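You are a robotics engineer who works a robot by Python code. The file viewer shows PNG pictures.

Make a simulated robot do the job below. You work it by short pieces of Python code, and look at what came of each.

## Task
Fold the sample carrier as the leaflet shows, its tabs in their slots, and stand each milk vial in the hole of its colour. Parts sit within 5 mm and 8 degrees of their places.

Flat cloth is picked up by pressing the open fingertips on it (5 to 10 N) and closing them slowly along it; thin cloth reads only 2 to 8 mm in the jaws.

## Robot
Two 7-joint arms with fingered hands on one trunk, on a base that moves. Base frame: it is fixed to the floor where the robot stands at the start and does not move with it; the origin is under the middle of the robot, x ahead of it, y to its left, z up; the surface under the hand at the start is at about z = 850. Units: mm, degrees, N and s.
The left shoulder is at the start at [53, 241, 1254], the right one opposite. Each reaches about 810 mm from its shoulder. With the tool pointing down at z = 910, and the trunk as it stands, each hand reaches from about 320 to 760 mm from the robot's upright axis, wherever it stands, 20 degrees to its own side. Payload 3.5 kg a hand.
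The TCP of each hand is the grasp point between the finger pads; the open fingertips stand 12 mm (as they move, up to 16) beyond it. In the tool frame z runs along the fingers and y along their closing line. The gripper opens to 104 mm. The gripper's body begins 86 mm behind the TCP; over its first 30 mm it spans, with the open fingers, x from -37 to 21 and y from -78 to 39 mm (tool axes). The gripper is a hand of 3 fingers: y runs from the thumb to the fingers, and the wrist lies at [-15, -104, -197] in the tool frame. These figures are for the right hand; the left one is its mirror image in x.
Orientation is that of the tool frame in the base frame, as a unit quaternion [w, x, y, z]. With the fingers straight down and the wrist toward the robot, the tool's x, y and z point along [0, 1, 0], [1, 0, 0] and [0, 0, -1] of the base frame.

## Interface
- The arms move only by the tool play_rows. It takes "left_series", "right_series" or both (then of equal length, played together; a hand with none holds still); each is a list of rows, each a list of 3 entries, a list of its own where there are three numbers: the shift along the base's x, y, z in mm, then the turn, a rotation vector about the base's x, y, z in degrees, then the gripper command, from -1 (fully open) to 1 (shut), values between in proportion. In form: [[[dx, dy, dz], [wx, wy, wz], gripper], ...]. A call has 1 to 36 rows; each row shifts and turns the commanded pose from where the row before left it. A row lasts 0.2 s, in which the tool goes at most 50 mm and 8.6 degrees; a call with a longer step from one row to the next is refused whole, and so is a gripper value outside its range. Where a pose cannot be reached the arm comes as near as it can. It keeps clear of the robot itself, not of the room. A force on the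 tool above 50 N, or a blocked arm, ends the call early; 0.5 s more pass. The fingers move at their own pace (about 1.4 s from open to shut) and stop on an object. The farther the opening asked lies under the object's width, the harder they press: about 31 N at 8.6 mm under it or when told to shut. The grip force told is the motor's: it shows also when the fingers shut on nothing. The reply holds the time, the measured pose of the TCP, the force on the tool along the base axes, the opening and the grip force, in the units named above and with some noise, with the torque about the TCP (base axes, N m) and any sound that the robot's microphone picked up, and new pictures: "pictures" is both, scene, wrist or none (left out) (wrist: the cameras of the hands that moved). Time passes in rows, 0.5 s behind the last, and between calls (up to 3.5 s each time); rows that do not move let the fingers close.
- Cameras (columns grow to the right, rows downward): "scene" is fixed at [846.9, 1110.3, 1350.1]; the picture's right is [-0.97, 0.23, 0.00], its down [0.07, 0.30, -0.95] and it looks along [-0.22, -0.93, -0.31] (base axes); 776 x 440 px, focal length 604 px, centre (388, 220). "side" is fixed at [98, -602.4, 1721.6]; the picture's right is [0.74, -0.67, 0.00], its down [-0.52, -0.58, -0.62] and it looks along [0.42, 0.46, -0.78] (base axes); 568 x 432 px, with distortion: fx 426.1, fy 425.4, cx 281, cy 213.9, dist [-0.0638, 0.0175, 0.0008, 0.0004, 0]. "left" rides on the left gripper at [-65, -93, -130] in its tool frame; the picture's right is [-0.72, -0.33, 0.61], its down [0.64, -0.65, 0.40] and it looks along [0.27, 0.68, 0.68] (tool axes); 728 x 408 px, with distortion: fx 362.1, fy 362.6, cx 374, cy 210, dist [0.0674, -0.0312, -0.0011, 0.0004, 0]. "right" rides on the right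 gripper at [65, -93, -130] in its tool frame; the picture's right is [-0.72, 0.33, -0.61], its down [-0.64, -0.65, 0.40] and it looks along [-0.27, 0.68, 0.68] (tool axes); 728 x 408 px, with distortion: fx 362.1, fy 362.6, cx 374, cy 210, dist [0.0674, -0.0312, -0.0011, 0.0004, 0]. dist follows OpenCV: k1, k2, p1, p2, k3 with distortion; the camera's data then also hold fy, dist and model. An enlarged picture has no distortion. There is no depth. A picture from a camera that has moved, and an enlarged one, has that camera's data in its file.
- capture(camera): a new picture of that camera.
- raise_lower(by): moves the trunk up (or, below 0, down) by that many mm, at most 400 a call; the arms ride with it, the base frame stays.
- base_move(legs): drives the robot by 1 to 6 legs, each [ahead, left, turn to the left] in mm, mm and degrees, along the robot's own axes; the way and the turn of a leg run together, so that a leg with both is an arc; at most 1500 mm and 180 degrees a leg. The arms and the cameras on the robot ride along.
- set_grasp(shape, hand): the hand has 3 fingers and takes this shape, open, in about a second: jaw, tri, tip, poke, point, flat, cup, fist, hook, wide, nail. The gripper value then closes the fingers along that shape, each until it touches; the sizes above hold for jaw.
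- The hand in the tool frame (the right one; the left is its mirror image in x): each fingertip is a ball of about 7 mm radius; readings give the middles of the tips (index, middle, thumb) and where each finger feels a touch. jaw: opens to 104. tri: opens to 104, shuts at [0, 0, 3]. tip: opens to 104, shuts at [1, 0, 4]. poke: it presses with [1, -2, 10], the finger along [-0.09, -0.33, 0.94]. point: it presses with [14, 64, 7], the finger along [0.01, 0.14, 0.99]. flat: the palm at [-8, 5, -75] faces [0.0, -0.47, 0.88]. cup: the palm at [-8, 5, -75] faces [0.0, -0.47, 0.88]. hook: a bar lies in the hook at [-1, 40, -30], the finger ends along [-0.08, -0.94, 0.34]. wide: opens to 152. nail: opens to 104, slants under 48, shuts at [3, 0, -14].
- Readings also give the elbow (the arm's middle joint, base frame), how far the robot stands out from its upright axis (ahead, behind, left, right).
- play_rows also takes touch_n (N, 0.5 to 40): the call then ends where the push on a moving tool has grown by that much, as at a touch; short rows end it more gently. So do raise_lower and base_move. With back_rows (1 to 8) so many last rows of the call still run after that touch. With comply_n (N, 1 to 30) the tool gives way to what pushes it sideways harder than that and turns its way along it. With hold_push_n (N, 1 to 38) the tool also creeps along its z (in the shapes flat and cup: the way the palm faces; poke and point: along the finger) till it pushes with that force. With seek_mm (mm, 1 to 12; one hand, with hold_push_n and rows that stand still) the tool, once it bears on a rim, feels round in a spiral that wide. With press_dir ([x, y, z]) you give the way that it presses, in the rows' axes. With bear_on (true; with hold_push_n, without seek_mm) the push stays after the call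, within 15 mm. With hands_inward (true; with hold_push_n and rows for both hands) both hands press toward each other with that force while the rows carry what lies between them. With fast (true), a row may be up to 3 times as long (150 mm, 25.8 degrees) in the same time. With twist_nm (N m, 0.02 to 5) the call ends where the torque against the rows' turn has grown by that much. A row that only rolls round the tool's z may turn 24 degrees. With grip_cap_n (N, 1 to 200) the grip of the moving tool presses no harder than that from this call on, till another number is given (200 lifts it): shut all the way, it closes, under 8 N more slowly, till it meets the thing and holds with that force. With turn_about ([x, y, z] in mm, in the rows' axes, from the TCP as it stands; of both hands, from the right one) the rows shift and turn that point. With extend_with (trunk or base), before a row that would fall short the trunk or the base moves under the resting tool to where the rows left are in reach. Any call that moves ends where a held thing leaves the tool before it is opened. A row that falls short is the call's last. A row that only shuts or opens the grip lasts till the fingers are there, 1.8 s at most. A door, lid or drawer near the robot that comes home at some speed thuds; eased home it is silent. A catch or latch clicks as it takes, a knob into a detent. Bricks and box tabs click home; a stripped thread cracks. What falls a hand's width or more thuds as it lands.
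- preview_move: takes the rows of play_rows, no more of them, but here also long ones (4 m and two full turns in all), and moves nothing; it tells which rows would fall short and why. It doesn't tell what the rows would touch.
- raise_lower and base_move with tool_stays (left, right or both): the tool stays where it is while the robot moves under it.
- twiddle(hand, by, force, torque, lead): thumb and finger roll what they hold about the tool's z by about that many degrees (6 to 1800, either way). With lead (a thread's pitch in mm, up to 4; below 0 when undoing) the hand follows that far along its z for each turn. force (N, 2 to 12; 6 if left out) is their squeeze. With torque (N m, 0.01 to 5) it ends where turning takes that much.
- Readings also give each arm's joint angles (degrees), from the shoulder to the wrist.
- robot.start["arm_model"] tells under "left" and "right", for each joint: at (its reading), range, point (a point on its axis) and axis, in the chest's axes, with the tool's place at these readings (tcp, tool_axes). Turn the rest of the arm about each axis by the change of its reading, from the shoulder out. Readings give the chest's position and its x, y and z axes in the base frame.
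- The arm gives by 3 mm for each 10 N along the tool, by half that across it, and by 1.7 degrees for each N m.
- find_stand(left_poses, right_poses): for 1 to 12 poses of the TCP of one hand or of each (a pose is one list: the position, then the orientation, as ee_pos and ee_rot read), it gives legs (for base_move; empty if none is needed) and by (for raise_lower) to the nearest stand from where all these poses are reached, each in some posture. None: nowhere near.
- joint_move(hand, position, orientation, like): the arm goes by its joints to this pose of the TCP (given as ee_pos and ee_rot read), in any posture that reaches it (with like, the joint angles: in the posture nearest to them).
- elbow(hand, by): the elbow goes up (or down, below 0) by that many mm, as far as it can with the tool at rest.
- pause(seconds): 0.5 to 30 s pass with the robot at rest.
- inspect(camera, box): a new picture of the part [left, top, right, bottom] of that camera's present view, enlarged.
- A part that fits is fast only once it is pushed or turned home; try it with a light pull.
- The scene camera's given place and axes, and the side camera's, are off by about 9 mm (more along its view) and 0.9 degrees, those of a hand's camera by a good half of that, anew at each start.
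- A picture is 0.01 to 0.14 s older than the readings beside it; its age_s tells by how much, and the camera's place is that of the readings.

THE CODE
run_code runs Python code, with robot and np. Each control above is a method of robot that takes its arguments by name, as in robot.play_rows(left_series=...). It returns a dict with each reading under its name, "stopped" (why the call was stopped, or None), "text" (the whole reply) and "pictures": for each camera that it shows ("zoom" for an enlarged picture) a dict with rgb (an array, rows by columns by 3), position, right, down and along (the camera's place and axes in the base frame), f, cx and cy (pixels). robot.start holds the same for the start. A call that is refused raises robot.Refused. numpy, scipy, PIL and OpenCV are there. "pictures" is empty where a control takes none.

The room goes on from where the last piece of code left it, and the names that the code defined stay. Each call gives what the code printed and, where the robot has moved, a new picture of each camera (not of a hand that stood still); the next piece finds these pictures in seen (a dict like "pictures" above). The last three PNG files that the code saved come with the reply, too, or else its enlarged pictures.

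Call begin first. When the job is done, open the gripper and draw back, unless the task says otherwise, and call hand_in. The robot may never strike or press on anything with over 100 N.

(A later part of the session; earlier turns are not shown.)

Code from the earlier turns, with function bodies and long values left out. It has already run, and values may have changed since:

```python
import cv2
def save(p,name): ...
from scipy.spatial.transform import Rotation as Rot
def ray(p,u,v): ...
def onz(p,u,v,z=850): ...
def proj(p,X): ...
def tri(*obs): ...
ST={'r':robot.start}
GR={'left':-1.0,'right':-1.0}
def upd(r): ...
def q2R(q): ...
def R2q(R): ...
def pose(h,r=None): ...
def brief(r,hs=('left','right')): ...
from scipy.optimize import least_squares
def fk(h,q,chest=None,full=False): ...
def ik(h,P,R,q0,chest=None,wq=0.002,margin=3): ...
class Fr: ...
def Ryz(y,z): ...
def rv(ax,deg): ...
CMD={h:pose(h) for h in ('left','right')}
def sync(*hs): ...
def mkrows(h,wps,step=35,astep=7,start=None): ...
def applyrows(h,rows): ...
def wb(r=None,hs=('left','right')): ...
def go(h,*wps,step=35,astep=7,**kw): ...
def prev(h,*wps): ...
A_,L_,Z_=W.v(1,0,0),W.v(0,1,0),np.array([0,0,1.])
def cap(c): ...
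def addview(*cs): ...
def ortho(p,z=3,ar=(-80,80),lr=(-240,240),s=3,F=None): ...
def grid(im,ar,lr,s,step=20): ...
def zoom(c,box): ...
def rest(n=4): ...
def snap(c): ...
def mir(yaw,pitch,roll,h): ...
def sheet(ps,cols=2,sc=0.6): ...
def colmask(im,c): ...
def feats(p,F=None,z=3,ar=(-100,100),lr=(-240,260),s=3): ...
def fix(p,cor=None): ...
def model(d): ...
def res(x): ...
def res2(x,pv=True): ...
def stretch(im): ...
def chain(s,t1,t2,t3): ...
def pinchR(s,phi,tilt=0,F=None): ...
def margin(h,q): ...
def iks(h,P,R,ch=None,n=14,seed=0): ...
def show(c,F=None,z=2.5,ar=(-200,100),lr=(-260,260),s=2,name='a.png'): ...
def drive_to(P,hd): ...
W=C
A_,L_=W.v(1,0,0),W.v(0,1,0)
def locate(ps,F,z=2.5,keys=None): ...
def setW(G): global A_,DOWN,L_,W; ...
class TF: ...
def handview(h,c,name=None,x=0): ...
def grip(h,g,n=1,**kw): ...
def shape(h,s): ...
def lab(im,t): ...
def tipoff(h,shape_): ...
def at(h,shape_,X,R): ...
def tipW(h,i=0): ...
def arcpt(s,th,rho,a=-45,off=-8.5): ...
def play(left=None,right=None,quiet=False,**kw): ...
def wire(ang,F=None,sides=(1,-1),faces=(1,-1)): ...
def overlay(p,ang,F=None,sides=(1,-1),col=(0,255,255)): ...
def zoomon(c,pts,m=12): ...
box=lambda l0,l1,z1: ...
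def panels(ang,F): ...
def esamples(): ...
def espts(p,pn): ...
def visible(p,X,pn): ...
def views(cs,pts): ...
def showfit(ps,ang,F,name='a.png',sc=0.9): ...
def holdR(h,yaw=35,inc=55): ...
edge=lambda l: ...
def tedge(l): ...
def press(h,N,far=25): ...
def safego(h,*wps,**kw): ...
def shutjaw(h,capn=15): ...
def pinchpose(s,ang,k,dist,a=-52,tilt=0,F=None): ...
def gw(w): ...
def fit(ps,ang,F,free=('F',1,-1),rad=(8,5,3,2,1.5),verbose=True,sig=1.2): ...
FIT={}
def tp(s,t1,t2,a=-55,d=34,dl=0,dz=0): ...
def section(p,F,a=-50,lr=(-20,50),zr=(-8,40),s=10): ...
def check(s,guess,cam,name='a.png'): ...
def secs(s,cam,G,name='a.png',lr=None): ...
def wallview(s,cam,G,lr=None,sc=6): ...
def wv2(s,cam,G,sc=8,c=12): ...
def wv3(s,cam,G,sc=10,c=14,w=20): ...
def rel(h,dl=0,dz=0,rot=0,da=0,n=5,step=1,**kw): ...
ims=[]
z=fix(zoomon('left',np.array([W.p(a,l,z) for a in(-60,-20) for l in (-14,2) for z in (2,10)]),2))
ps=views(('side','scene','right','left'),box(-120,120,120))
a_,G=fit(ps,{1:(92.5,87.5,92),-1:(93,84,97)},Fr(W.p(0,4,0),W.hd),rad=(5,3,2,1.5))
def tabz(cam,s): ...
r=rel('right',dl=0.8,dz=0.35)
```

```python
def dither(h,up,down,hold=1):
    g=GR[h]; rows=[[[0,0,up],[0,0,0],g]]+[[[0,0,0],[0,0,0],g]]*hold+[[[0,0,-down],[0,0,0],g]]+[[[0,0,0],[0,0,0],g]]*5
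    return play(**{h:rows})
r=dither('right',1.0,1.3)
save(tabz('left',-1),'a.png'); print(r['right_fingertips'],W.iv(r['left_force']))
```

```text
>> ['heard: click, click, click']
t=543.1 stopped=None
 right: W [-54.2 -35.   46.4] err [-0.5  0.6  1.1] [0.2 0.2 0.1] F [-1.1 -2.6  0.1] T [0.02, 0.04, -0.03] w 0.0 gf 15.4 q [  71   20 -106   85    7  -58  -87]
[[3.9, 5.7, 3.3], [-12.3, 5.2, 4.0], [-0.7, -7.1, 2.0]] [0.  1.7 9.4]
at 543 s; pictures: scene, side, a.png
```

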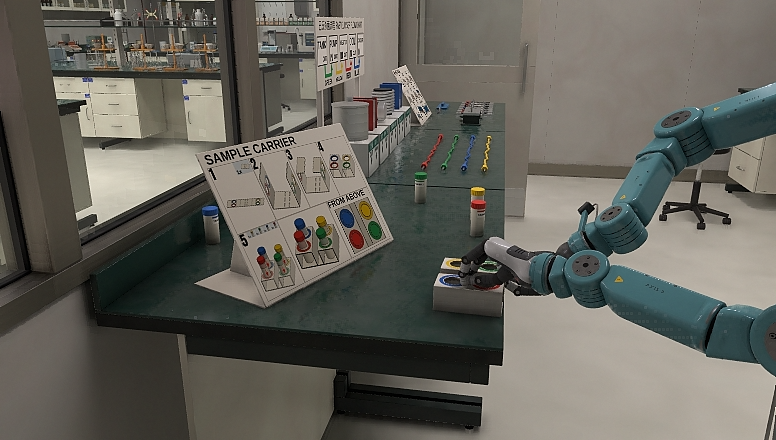

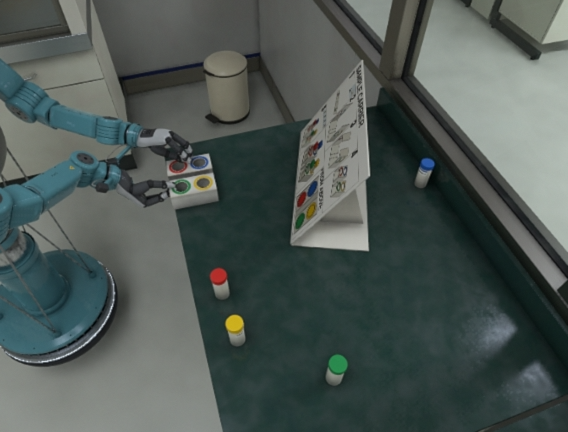

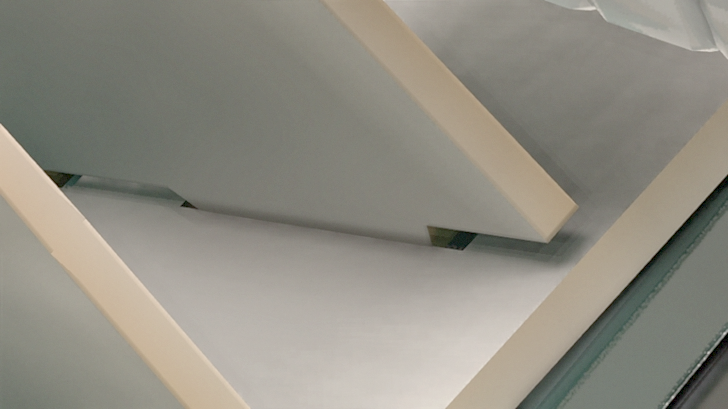

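```python
ims=[wv3(-1,'left',W,c=5,w=21)]
r=rel('right',dl=-2.5,dz=-2.0,rot=1.5); ims.append(wv3(-1,'left',W,c=5,w=21))
r=rel('right',dl=0,dz=-1.8,rot=1.0); ims.append(wv3(-1,'left',W,c=5,w=21))
save(sheet(ims,3,1),'a.png'); print(r['right_fingertips'],W.iv(r['left_force']))
```

```text
t=545.0 stopped=None
 right: W [-54.2 -35.4  46.2] err [-0.5  2.7  2.9] [ 0.3 -0.1  0.1] F [-0.9  0.3  1.2] T [0.1, 0.05, 0.0] w 0.0 gf 16.3 q [  71   19 -106   85    6  -58  -88]
t=546.5 stopped=None
 right: W [-53.1 -35.8  43.8] err [0.6 2.3 2.3] [ 0.3 -0.3  0.1] F [-1.9  0.   4.6] T [0.11, 0.02, 0.01] w 0.0 gf 15.9 q [  71   19 -107   84    6  -59  -88]
[[4.0, 5.0, 4.1], [-11.0, 5.1, 3.2], [-2.4, -7.5, 3.2]] [2.3 1.  9.8]
at 547 s; pictures: scene, right, side, a.png
```

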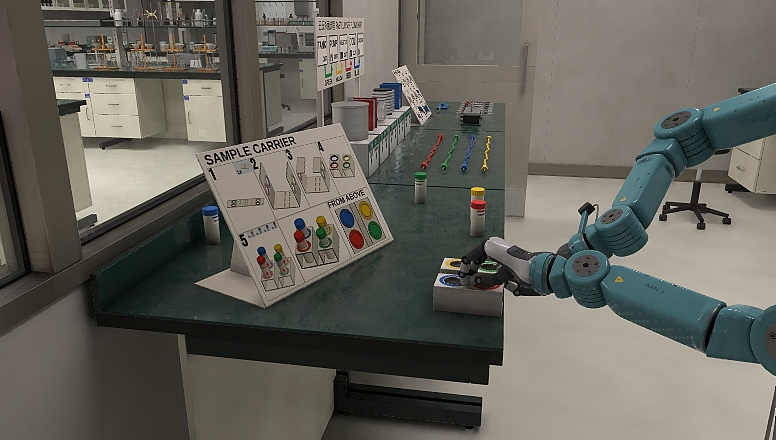

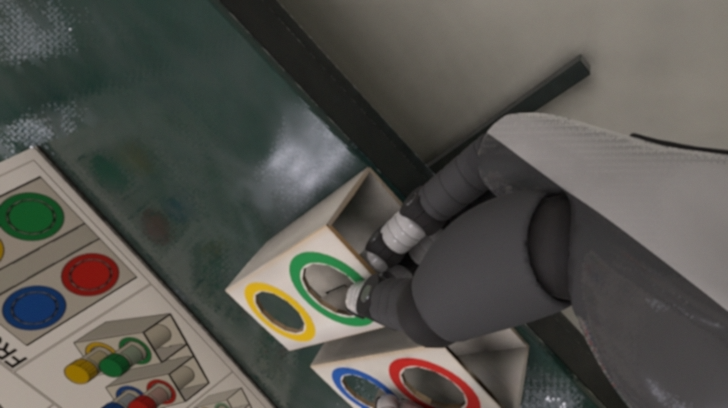

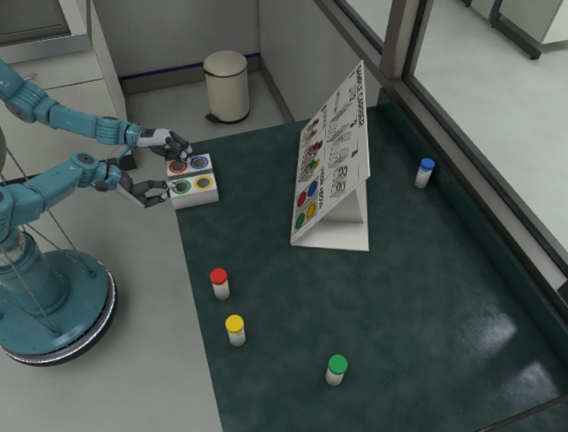

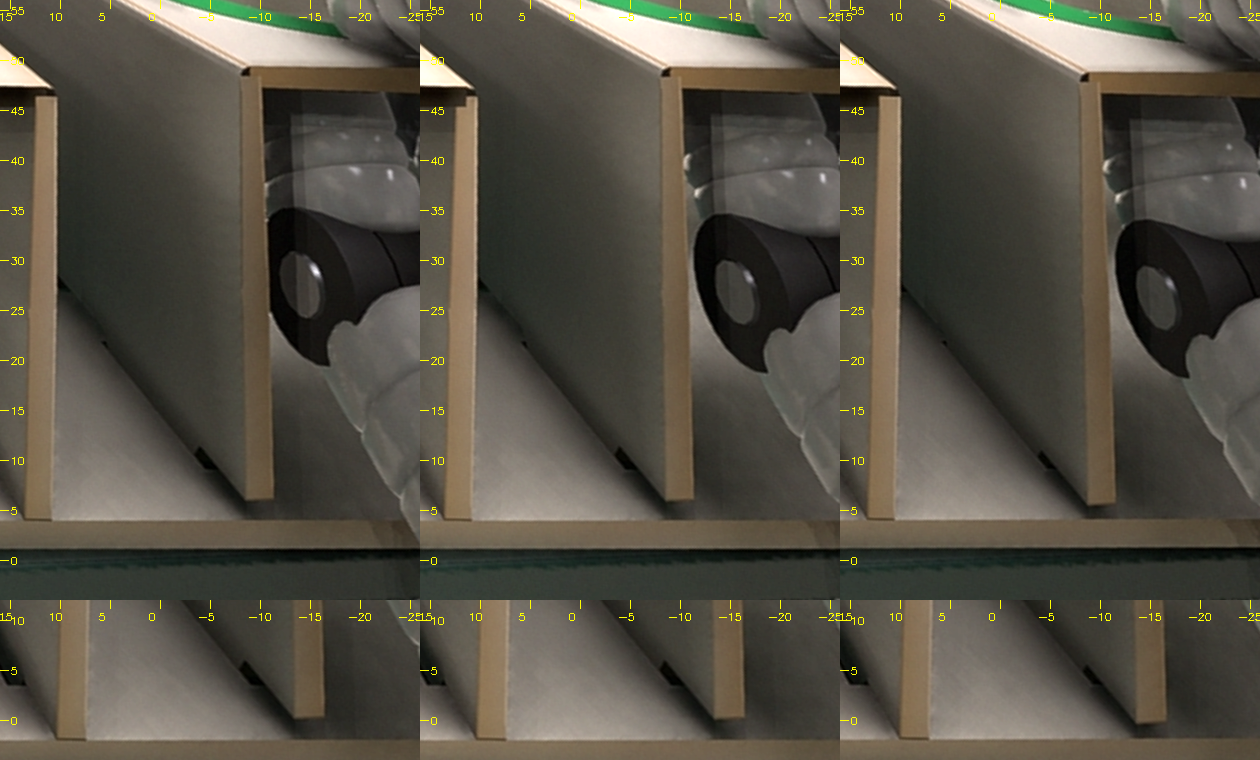

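```python
ims=[]
for i in range(2):
    r=rel('right',dl=-1.2,dz=-1.5,rot=1.0); ims.append(wv3(-1,'left',W,c=5,w=21))
    if r['right_force'][2]>8.5: break
save(sheet(ims,3,1),'a.png'); print(r['right_fingertips'],W.iv(r['left_force']))
```

```text
t=548.0 stopped=None
 right: W [-53.2 -35.8  44.3] err [0.5 3.5 4.3] [ 0.6 -0.1  0.6] F [-0.4  1.5  6.2] T [0.08, 0.02, -0.01] w 0.0 gf 16.0 q [  71   19 -107   84    6  -59  -89]
t=549.5 stopped=None
 right: W [-53.8 -36.5  41.5] err [-0.1  4.1  3. ] [ 0.3 -0.1  0.4] F [-0.1  3.9  7.9] T [0.08, -0.02, 0.02] w 0.0 gf 15.8 q [  71   18 -107   84    6  -60  -89]
[[4.6, 4.0, 4.4], [-11.8, 3.9, 3.2], [-1.1, -8.8, 2.4]] [ 1.4 -0.3  9.9]
at 550 s; pictures: scene, side, a.png
```

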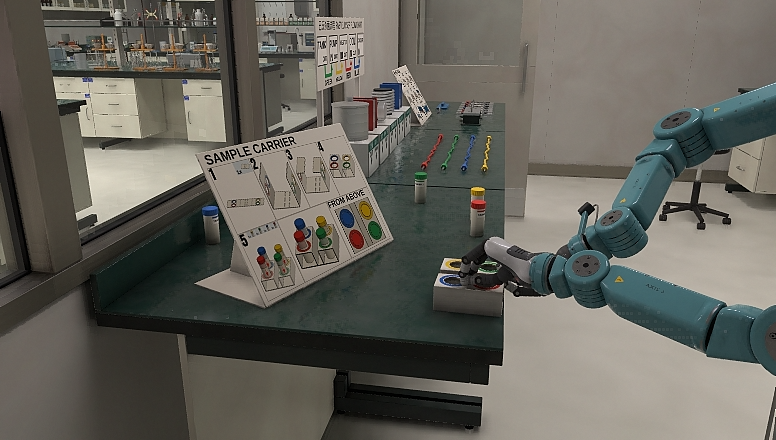

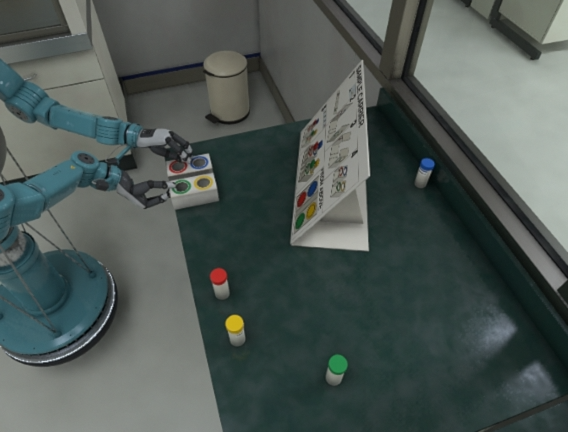

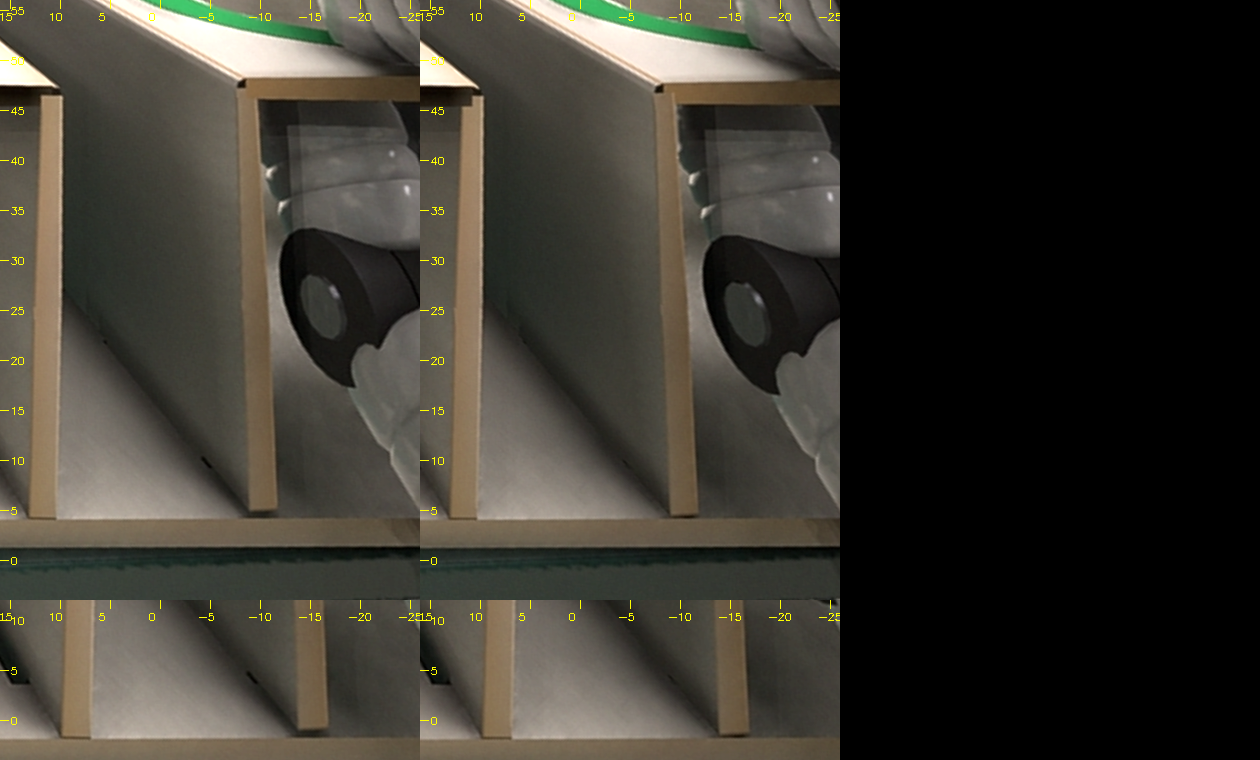

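```python
r=rel('right',dl=2.5,dz=3.0,rot=-3,n=2)
r=grip('right',gw(16),3,quiet=True)
go('right',(CMD['right'][0]-25*A_,None),step=4,quiet=True)
go('right',(CMD['right'][0]-35*A_+30*Z_-60*L_,None),step=10,quiet=True)
go('left',(CMD['left'][0]+18*Z_-1.5*L_,None),step=2,quiet=True)
safego('left',(W.p(-95,75,80),None),(W.p(-115,62,15),holdR('left',12,45)),(None,None,None,3),step=12)
ps=views(('side','scene','right','left'),box(-100,100,70))
zf=zoomon('left',box(-72,72,50),6); ps.append(zf)
ANG,G=fit(ps,{1:(92.5,87.5,91),-1:(93.5,87,92)},W,rad=(5,3,2,1.5))
save(np.clip(section(fix(zf),G,-59.7,(-78,78),(-6,54),8).astype(float)*1.5,0,255).astype(np.uint8),'a.png')
```

```text
t=550.8 stopped=None
 right: W [-54.  -36.2  43.8] err [-0.3  1.8  2.3] [0.2 0.1 0.4] F [0.5 1.5 2.3] T [0.03, 0.04, 0.02] w 0.0 gf 16.2 q [  70   19 -106   85    6  -58  -88]
t=562.4 stopped=None
 left: W [-114.9   61.6   12.8] err [ 0.1 -0.4 -2.2] [-0.3  0.  -0.2] F [-0.2  0.2  0.4] T [-0.01, -0.02, 0.02] w 0.1 gf 14.6 q [ 12   2 -43  86 -72 -40  81]
fit: shift [-1.  -1.1] turn 0.47 L [93.1 87.  90.3] R [93.5 86.5 92.7] n [116, 48, 264, 48, 78, 276, 45] med 0.20 tipL [10.4  0.5] tipR [-11.9   0.7] offs [[-1.7, 3.1, -1.5], [-1.3, -3.7, -0.5], [1.3, 1.6, -1.1], [1.1, -0.5, 1.6], [0.6, -0.5, 1.2]]
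at 562 s; pictures: scene, right, left, side, a.png
```

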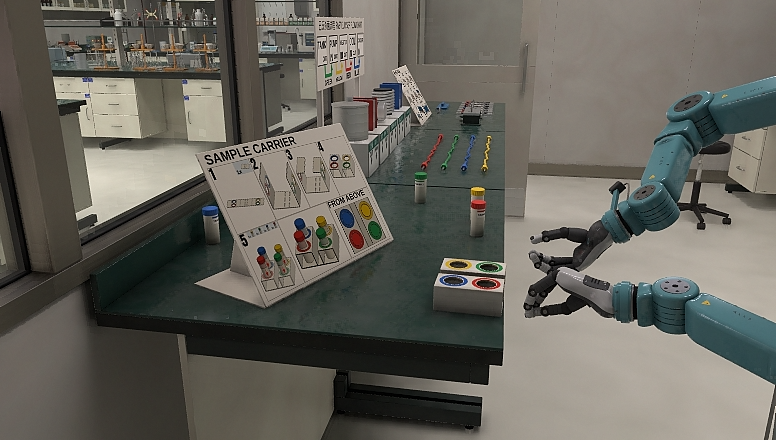

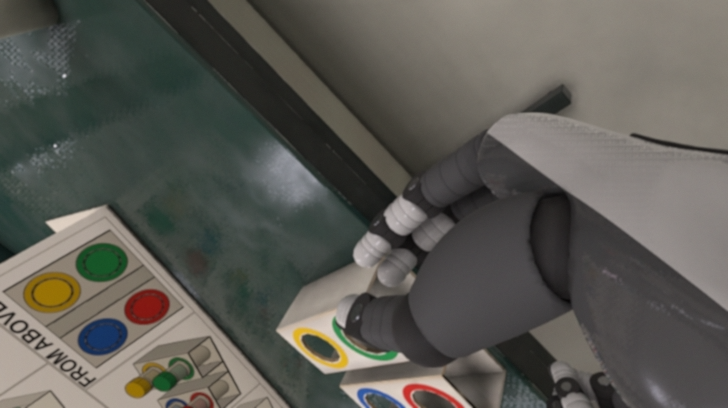

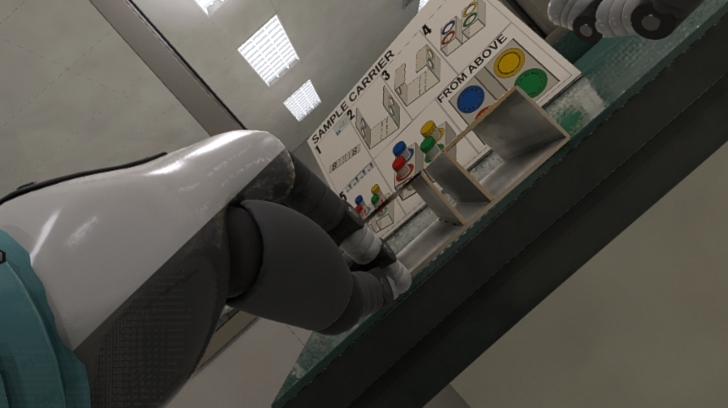

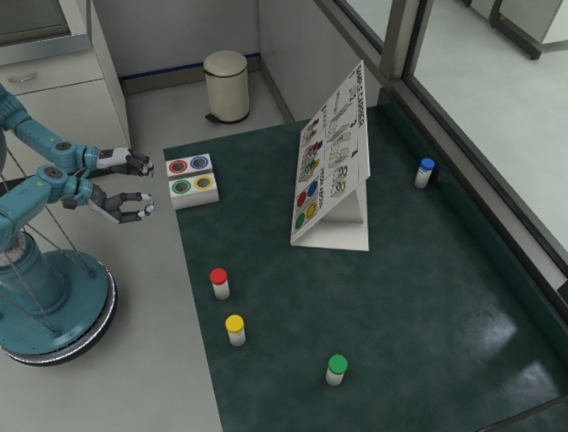

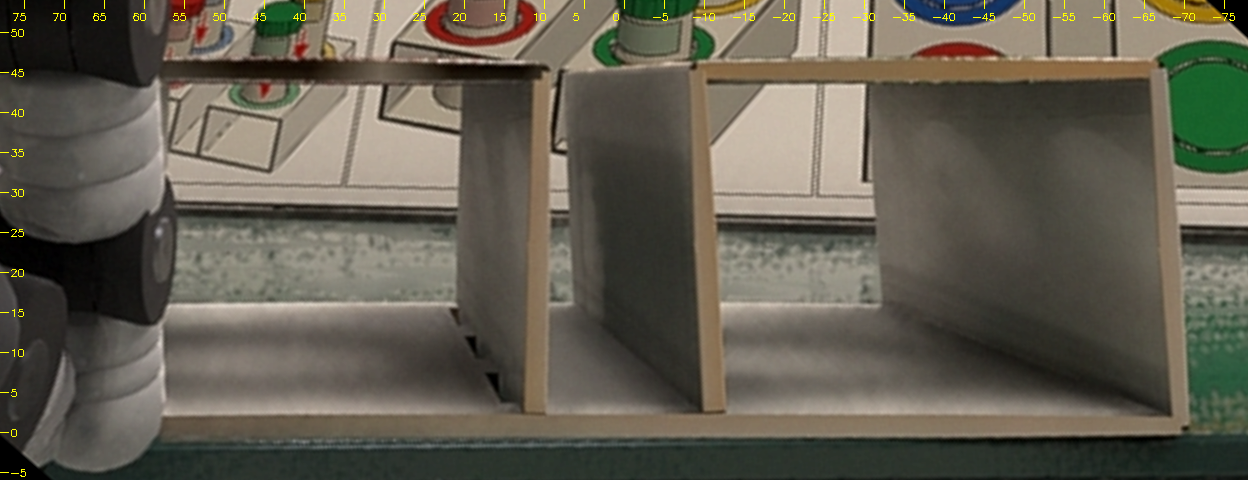

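```python
setW(G); print(W.o,W.hd,W.inv([535.5,121.4,851.5]))
safego('left',(W.p(-130,130,110),None),(W.p(-150,230,200),mir(-25,0,0,'left')),step=25)
safego('right',(W.p(-130,-150,130),pinchR(-1,140,10)),(W.p(-130,-200,170),pinchR(-1,110,50)),(W.p(-150,-200,220),mir(-25,0,0,'right')),step=25)
grip('left',-1,2,quiet=True); grip('right',-1,2,quiet=True)
drive_to(W.p(-480,-40,0),W.hd)
wb(); print(ST['r']['stands out'],ST['r']['chest position'])
```

```text
[447.8 145.8 851.5] -26.617084550641426 [89.4 17.5  0. ]
t=565.3 stopped=None
 left: W [-152.4  229.9  200.3] err [-2.4 -0.1  0.3] [-0.3 -0.3 -0.2] F [-0.1  0.6 -0.8] T [-0.02, 0.04, -0.03] w 0.1 gf 14.6 q [  43   30  -26  125   37 -104   29]
t=571.4 stopped=None
 right: W [-150.8 -197.9  221.9] err [-0.8  2.1  1.9] [-0.  -0.1  0.1] F [-0.2 -0.4 -0.5] T [-0.01, 0.03, -0.01] w 16.8 gf 0.0 q [ 96  59 -90 100  85 -55   9]
[1.6, 327.0, -27.0] None
t=587.2 stopped=None
 left: W [-18.4 133.4 200. ] err [0. 0. 0.] [0. 0. 0.] F [-1.   0.7  0.1] T [-0.04, -0.0, -0.01] w 97.8 gf 0.0 q [  42   30  -26  125   37 -104   29]
 right: W [  51.3 -289.6  220.7] err [0. 0. 0.] [0. 0. 0.] F [-0.4  0.6 -1. ] T [0.0, -0.01, -0.04] w 95.6 gf 0.0 q [ 96  59 -90 101  85 -55   9]
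[611.0, 240.0, 451.0, 549.0] [25.0, 313.2, 1260.1]
at 588 s; pictures: scene, right, left, side
```

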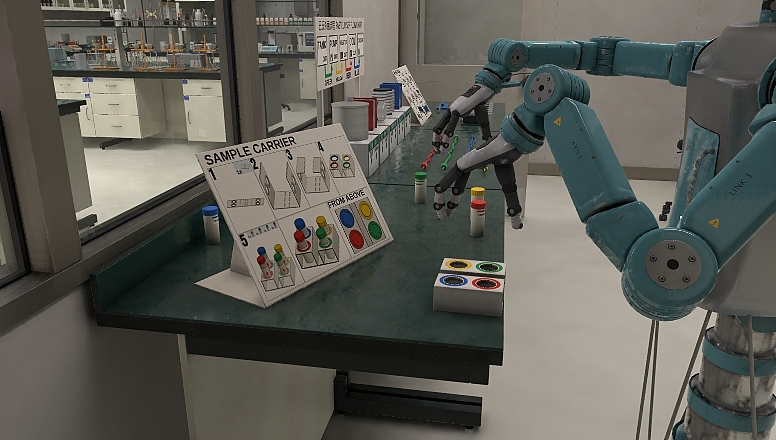

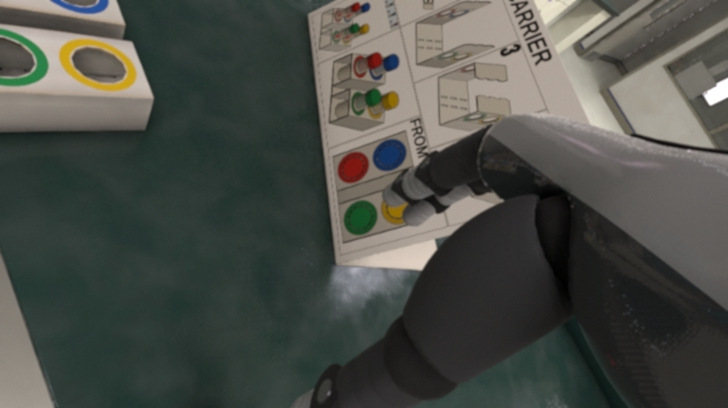

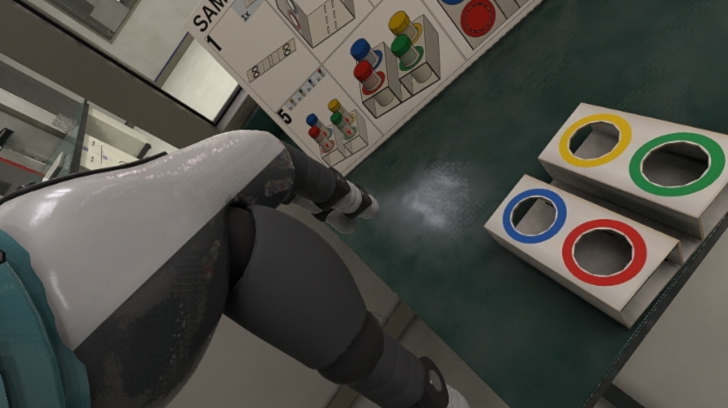

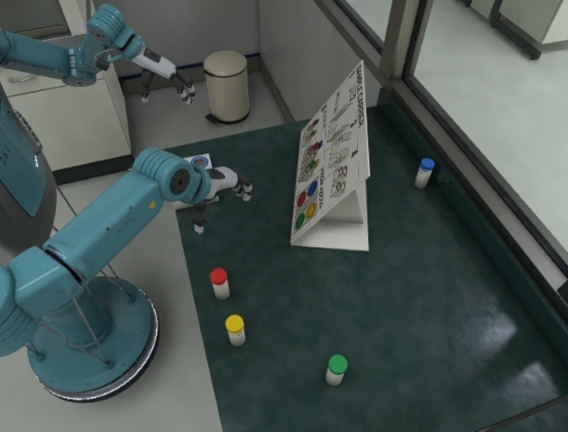

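```python
RPU=mir(-96,0,0,'left')
safego('right',(W.p(-20,-300,230),None),step=25,quiet=True)
r=safego('left',(W.p(-90,60,150),RPU,gw(76)),(W.p(-92,0,80),None),(W.p(-90,0,41),None),(None,None,None,2),step=20); print(r['left_fingertips'])
r=go('left',(W.p(-66,0,41),None),step=4,touch_n=3)
if not r['stopped']:
    r=go('left',(W.p(10,8,41),None),(None,None,None,2),step=5,touch_n=4); print(r.get('left_touch'))
go('left',(CMD['left'][0]-12*A_,None),(CMD['left'][0]-15*A_+60*Z_,None),step=10,quiet=True)
safego('left',(W.p(0,150,170),mir(-25,10,0,'left')),(None,None,None,3),step=25)
G0=Fr(W.p(88,8,0),W.hd); setW(G0)
ps=views(('side','scene','right','left'),box(-100,100,70))
ANG,G=fit(ps,ANG,W,rad=(14,8,5,3,2,1.5),free=('F',)); showfit(FIT['ps'],ANG,G); setW(G); print(W.o,W.hd)
```

```text
t=595.5 stopped=None
 left: W [-90.7  -1.4  39.2] err [-0.7 -1.4 -1.8] [ 0.1  0.1 -0. ] F [ 0.1 -0.   0.1] T [0.0, 0.0, 0.0] w 74.3 gf 0.0 q [ 37  21 -44 100  65 -83 -46]
[[-6.2, 45.0, 4.6], [11.2, 45.0, 4.0], [-0.3, -45.2, 2.9]]
t=597.3 stopped=None
 left: W [-65.8  -1.   39.1] err [ 0.2 -1.  -1.9] [ 0.1  0.1 -0. ] F [ 0.2 -0.6 -0.1] T [0.03, 0.0, 0.0] w 74.3 gf 0.2 q [ 40  19 -43  94  66 -83 -49]
t=601.3 stopped=None
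 left: W [11.6  7.5 40.7] err [ 1.6 -0.5 -0.3] [ 0.1  0.1 -0. ] F [-0.5 -0.4 -0.1] T [0.03, 0.01, 0.02] w 74.3 gf 0.1 q [ 50  13 -42  70  70 -82 -62]
None
t=607.0 stopped=None
 left: W [  0.4 150.8 170.4] err [0.4 0.8 0.4] [-0.1  0.1 -0.2] F [-0.1  0.4  0.4] T [-0.02, 0.02, 0.01] w 74.3 gf 0.1 q [  48   31  -29  110   46 -101   17]
fit: shift [-4.1 -2.2] turn 0.08 L [93.1 87.  90.3] R [93.5 86.5 92.7] n [107, 40, 327, 39, 47, 344, 61] med 0.22 tipL [10.4  0.5] tipR [-11.9   0.7] offs [[-0.8, 2.8, -1.9], [-0.3, -4.3, -0.4], [1.3, 3.3, -2.6], [-0.2, -1.8, -1.5]]
[525.4 113.4 851.5] -26.54187306646593
at 609 s; pictures: scene, right, left, side, a.png
```

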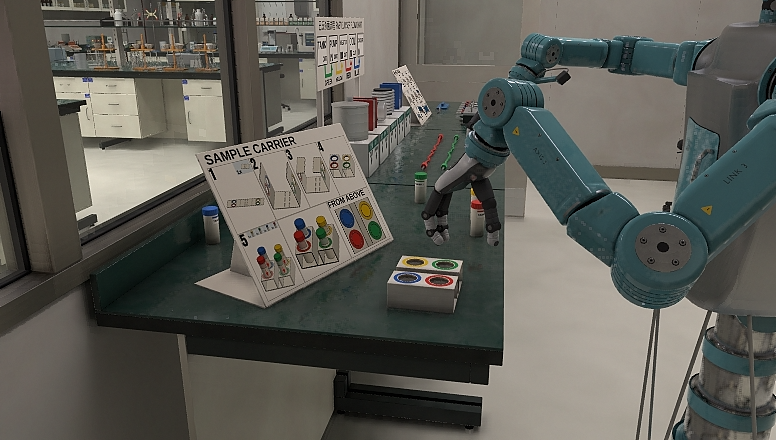

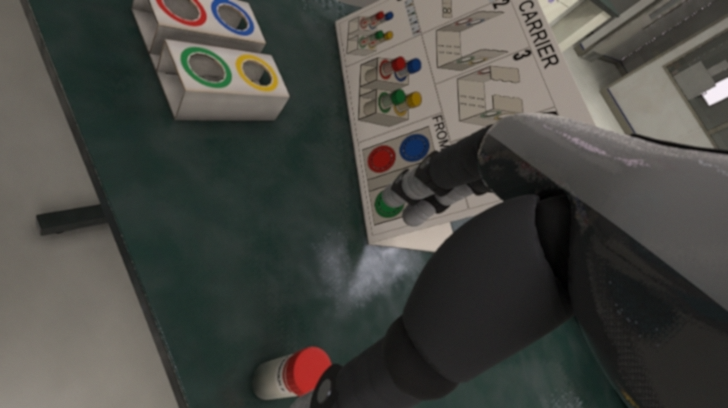

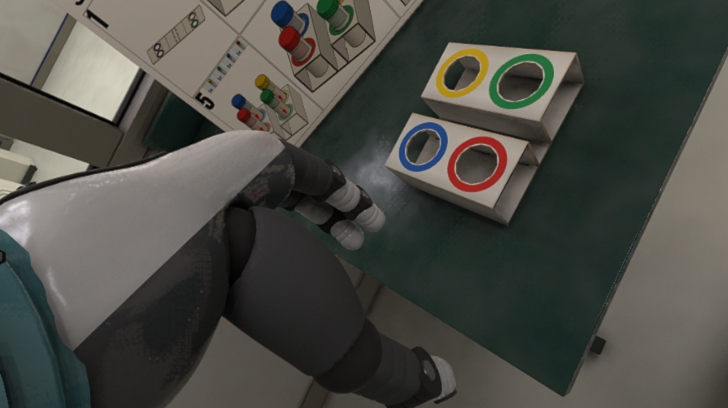

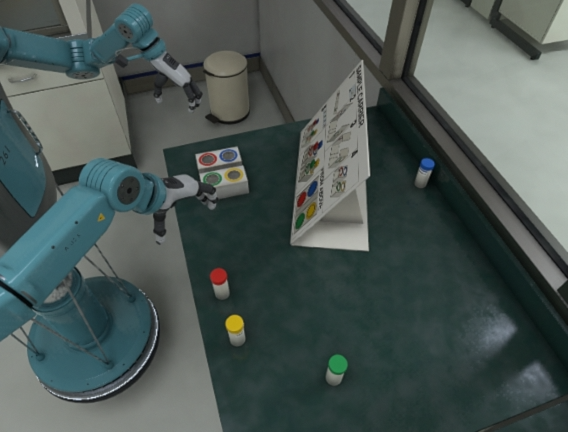

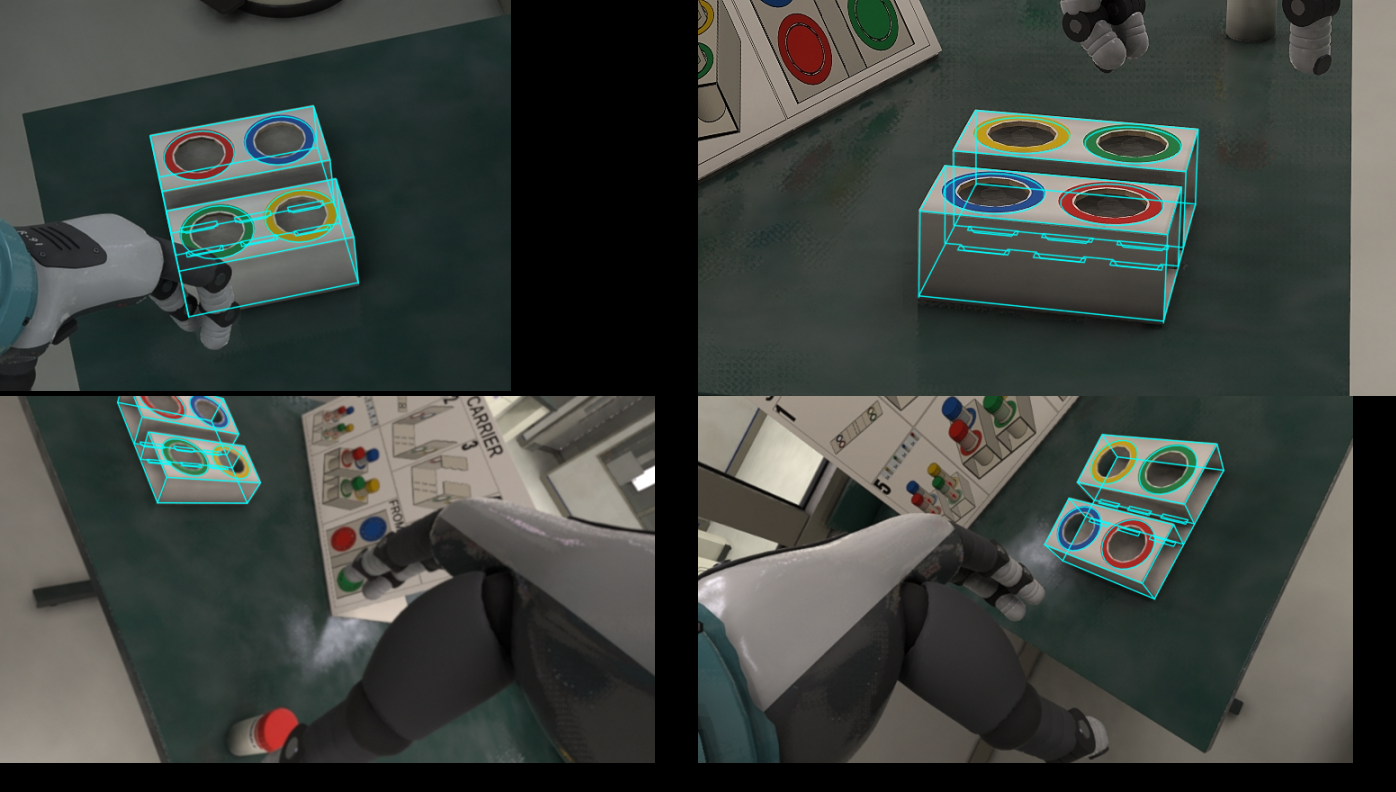

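```python
ps=cap('side'); pc=cap('scene')
save(ps['rgb'],'side.png'); save(pc['rgb'],'scene.png')
print(ST['r']['text'])
```

```text
t: 607.0
left_ee_pos: [515.7, 280.5, 1021.9]
left_ee_rot: [-0.082, 0.941, 0.326, -0.03]
left_force: [0.1, 0.4, 0.4]
left_mean force: [-0.03, 0.04, 0.2]
left_wrist_torque: [-0.01, 0.03, 0.01]
left_gripper_width: 74.3
left_finger_force: 0.1
left_shape: jaw
left_fingertips: [[-6.2, 45.0, 4.6], [11.2, 45.0, 4.0], [-0.3, -45.2, 2.9]]
left_joint angles: [47.6, 31.0, -29.3, 110.5, 46.5, -101.2, 17.0]
left_elbow: [391.0, 558.0, 1081.4]
right_ee_pos: [294.5, -115.3, 1083.3]
right_ee_rot: [0.002, 0.659, 0.753, 0.0]
right_force: [0.0, -0.3, 0.4]
right_mean force: [0.2, -0.08, -0.18]
right_wrist_torque: [-0.03, -0.01, 0.02]
right_gripper_width: 95.6
right_finger_force: 0.0
right_shape: jaw
right_fingertips: [[6.3, 59.1, 2.7], [-10.7, 59.3, 3.6], [-0.2, -58.5, 1.5]]
right_joint angles: [96.7, 71.1, -87.7, 118.0, 83.0, -57.1, 15.2]
right_elbow: [-77.6, -214.5, 1262.2]
left joints allow a turn about the tool's z of: [130.0, -170.0]
trunk travel left (down, up): [-355.0, 400.0]
robot x, y, heading: [1.7, 326.8, -27.0]
stands out: [563.0, 240.0, 458.0, 582.0]
chest position: [25.0, 313.6, 1260.1]
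chest axes: [[0.8897, -0.4479, -0.0879], [0.4497, 0.8932, 0.0], [0.0785, -0.0395, 0.9961]]
at 612 s; pictures: side.png, scene.png
```

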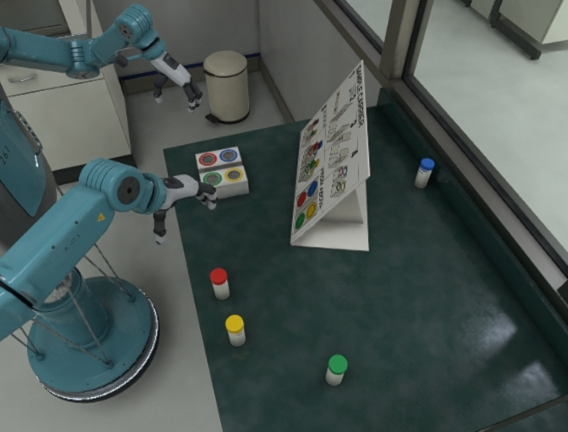

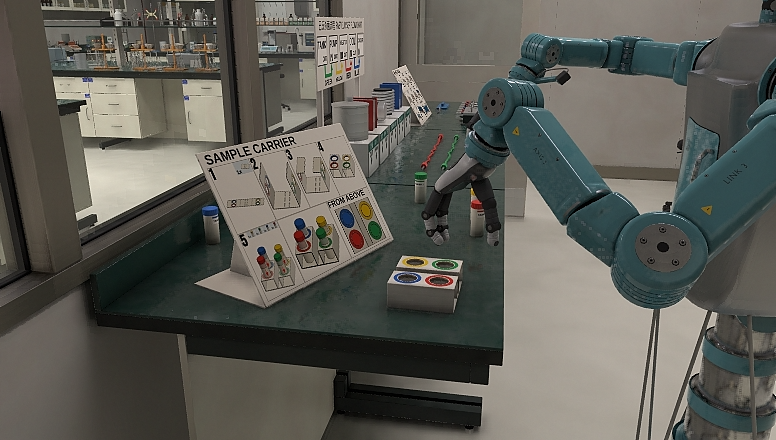

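```python
z1=zoom('scene',[190,110,400,310]); save(z1,'leaf.png')
zs=[zoom('side',[190,250,270,360]),zoom('side',[300,335,380,400]),zoom('side',[390,140,460,200]),zoom('scene',[180,190,240,255])]
save(sheet(zs,2,0.7),'v.png')
pr=cap('right'); save(pr,'r.png')
```

```text
at 616 s; pictures: leaf.png, v.png, r.png
```

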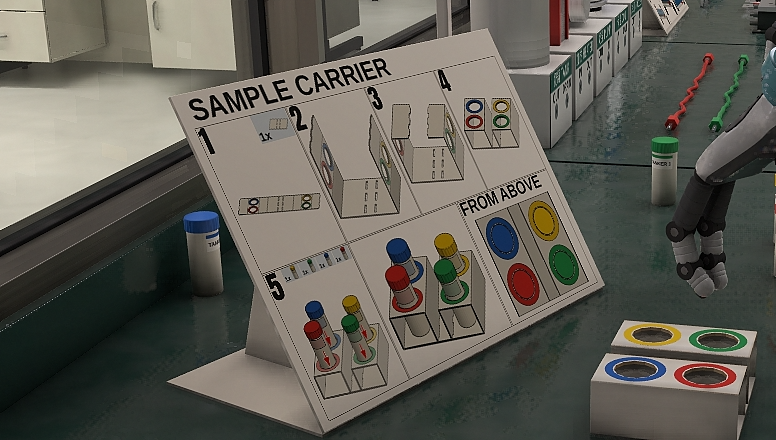

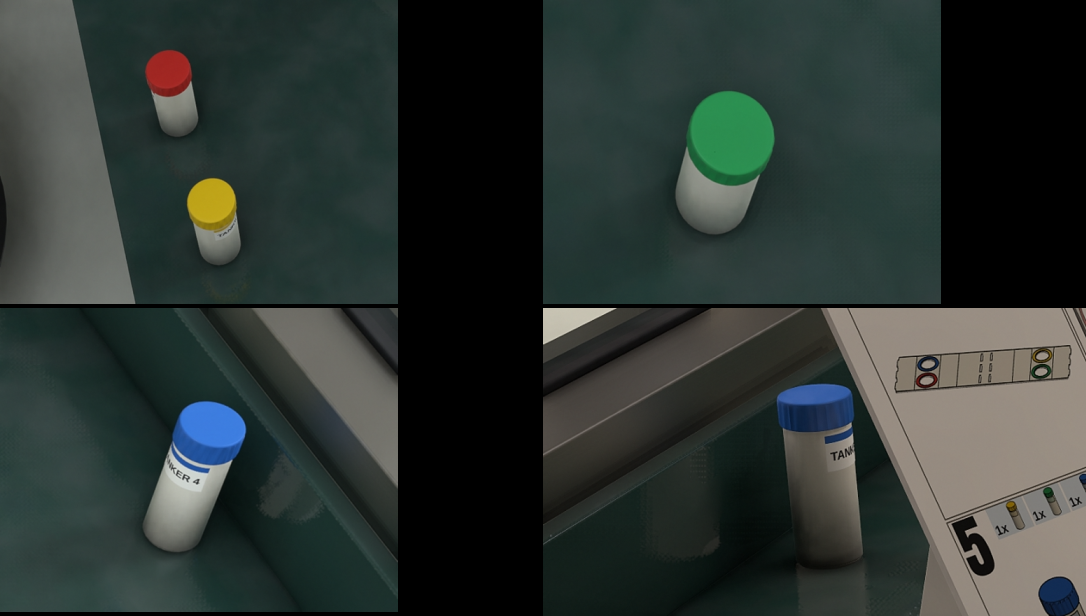

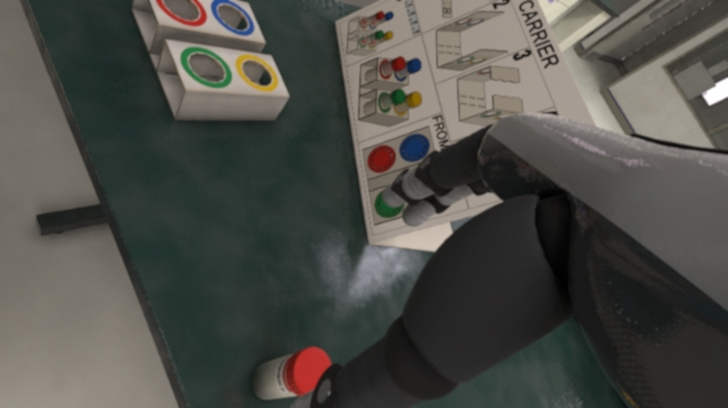

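```python
TH=np.linspace(0,2*np.pi,72,endpoint=False); CIRC=np.stack([np.cos(TH),np.sin(TH),0*TH],1)
def axR(u):
    u=np.array(u,float); u/=np.linalg.norm(u); a=np.cross([0,0,1],u); s=np.linalg.norm(a)
    return np.eye(3) if s<1e-9 else Rot.from_rotvec(a/s*np.arcsin(min(s,1))).as_matrix()
def cyl(T,r,d0,d1,u=(0,0,1)):
    M=axR(u); u=M[:,2]; return np.r_[T-d0*u+r*CIRC@M.T,T-d1*u+r*CIRC@M.T]
def hull(p,X):
    uv=proj(p,X).astype(np.float32); return cv2.convexHull(uv)[:,0,:].astype(float)
def sdist(h,q):
    e=np.roll(h,-1,0)-h; L=np.linalg.norm(e,axis=1); k=L>1e-6; n=np.stack([e[k,1],-e[k,0]],1)/L[k,None]
    if ((h.mean(0)-h[k])*n).sum(1).mean()>0: n=-n
    return ((q[:,None,:]-h[k][None])*n[None]).sum(2).max(1)
def capmask(im,c):
    hsv=cv2.cvtColor(cv2.GaussianBlur(im,(0,0),0.7),cv2.COLOR_RGB2HSV).astype(int); H,S,V=hsv[...,0],hsv[...,1],hsv[...,2]
    if c=='red': return ((H<9)|(H>168))&(S>120)&(V>45)
    if c=='blue': return (H>100)&(H<125)&(S>130)&(V>55)
    if c=='yellow': return (H>15)&(H<34)&(S>140)&(V>60)
    if c=='green': return (H>55)&(H<80)&(S>135)&(V>50)
def capcont(p,c,T):
    m=capmask(p['rgb'],c).astype(np.uint8); sc=p['f']/((T-p['position'])@p['along'])
    k=max(1,int(3*sc))|1; m=cv2.morphologyEx(m,cv2.MORPH_OPEN,cv2.getStructuringElement(cv2.MORPH_ELLIPSE,(k+2,k+2)))
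    n,lab,st,ce=cv2.connectedComponentsWithStats(m); uv=proj(p,T-[0,0,7])[0]
    best=[i for i in range(1,n) if st[i,4]>150*sc*sc and np.linalg.norm(ce[i]-uv)<35*sc]
    if not best: return None
    i=min(best,key=lambda i:np.linalg.norm(ce[i]-uv))
    mm=cv2.resize((lab==i).astype(np.uint8)*255,None,fx=3,fy=3,interpolation=cv2.INTER_LINEAR)>127
    cs=max(cv2.findContours(mm.astype(np.uint8),cv2.RETR_EXTERNAL,cv2.CHAIN_APPROX_NONE)[0],key=len)[:,0,:]
    q=(cs+0.5)/3; H,Wd=m.shape; q=q[(q[:,0]>2)&(q[:,0]<Wd-2)&(q[:,1]>2)&(q[:,1]<H-2)]
    return q[::max(1,len(q)//120)]
RC,HC=17.5,16.
def capfit(ps,c,T0,free=(1,1,1,0,0),verbose=True):
    ps=[fix(p) for p in ps]; T0=np.array(T0,float); ob=[(p,capcont(p,c,T0)) for p in ps]; ob=[(p,q) for p,q in ob if q is not None]
    x=np.r_[T0,RC,HC]; m=np.array(free,bool)
    def rs(y,sp=False):
        xx=x.copy(); xx[m]=y; out=[]
        for p,q in ob:
            sc=p['f']/((xx[:3]-p['position'])@p['along']); out.append(sdist(hull(p,cyl(xx[:3],xx[3],0,xx[4])),q)/sc)
        return out if sp else np.concatenate(out)
    for fs in (5,1.5,0.5):
        s=least_squares(rs,x[m],loss='cauchy',f_scale=fs,diff_step=None,jac='3-point',x_scale=1,max_nfev=30) if False else least_squares(lambda d:rs(x[m]+100*(d-1)),np.ones(m.sum()),loss='cauchy',f_scale=fs,diff_step=1e-3,max_nfev=30)
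        x[m]=x[m]+100*(s.x-1)
    if verbose: print(c,'top',x[:3].round(1),'r %.1f h %.1f'%tuple(x[3:]),'views',[p['cam'] for p,q in ob],'med',[round(float(np.median(abs(e))),2) for e in rs(x[m],True)])
    return x
def vover(p,T,rc=None,rb=16,H=None,u=(0,0,1),crop=70,size=380):
    p=fix(p); T=np.array(T,float); H=H or VH; rc=rc or RC
    uv=proj(p,T-np.array(u)*H/2)[0]; sc=p['f']/((T-p['position'])@p['along']); w=crop*sc; k=size/(2*w)
    M=np.array([[k,0,-(uv[0]-w-0.5)*k-0.5],[0,k,-(uv[1]-w-0.5)*k-0.5]]); im=cv2.warpAffine(p['rgb'],M,(size,size),flags=cv2.INTER_CUBIC)
    for X,col in ((cyl(T,rc,0,HC,u),(255,0,255)),(cyl(T,rb,HC,H,u),(0,255,255))):
        h=((hull(p,X)-uv+w)*k-0.5)*16; cv2.polylines(im,[h.astype(np.int32)],True,col,1,cv2.LINE_AA,4)
    return im
VH=92.
V={'red':np.array([309,-181,944.]),'yellow':np.array([269,-289,944.]),'green':np.array([362,-477,944.]),'blue':np.array([926,-269,944.])}
VP={}
for c in V:
    X=cyl(V[c],25,-10,100); VP[c]=[zoomon('side',X,6),zoomon('scene',X,6)]
ims=[]
for c in V:
    x=capfit(VP[c]+([pr] if c=='red' else []),c,V[c],(1,1,1,1,1)); V[c]=x[:3]
    ims+=[vover(p,V[c],H=V[c][2]-851.5) for p in VP[c]]
save(sheet(ims,4,1),'a.png')
```

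```text
red top [ 309.4 -174.5  934.3] r 17.3 h 13.1 views ['side', 'scene', 'right'] med [0.19, 0.19, 0.61]
yellow top [ 182.1 -445.8 1333.1] r 8.6 h 6.0 views ['side'] med [0.05]
green top [ 361.5 -475.7  933.6] r 17.3 h 12.1 views ['side', 'scene'] med [0.13, 0.2]
blue top [ 926.5 -269.1  934.4] r 17.6 h 12.8 views ['side', 'scene'] med [0.22, 0.29]
at 624 s; pictures: a.png
```

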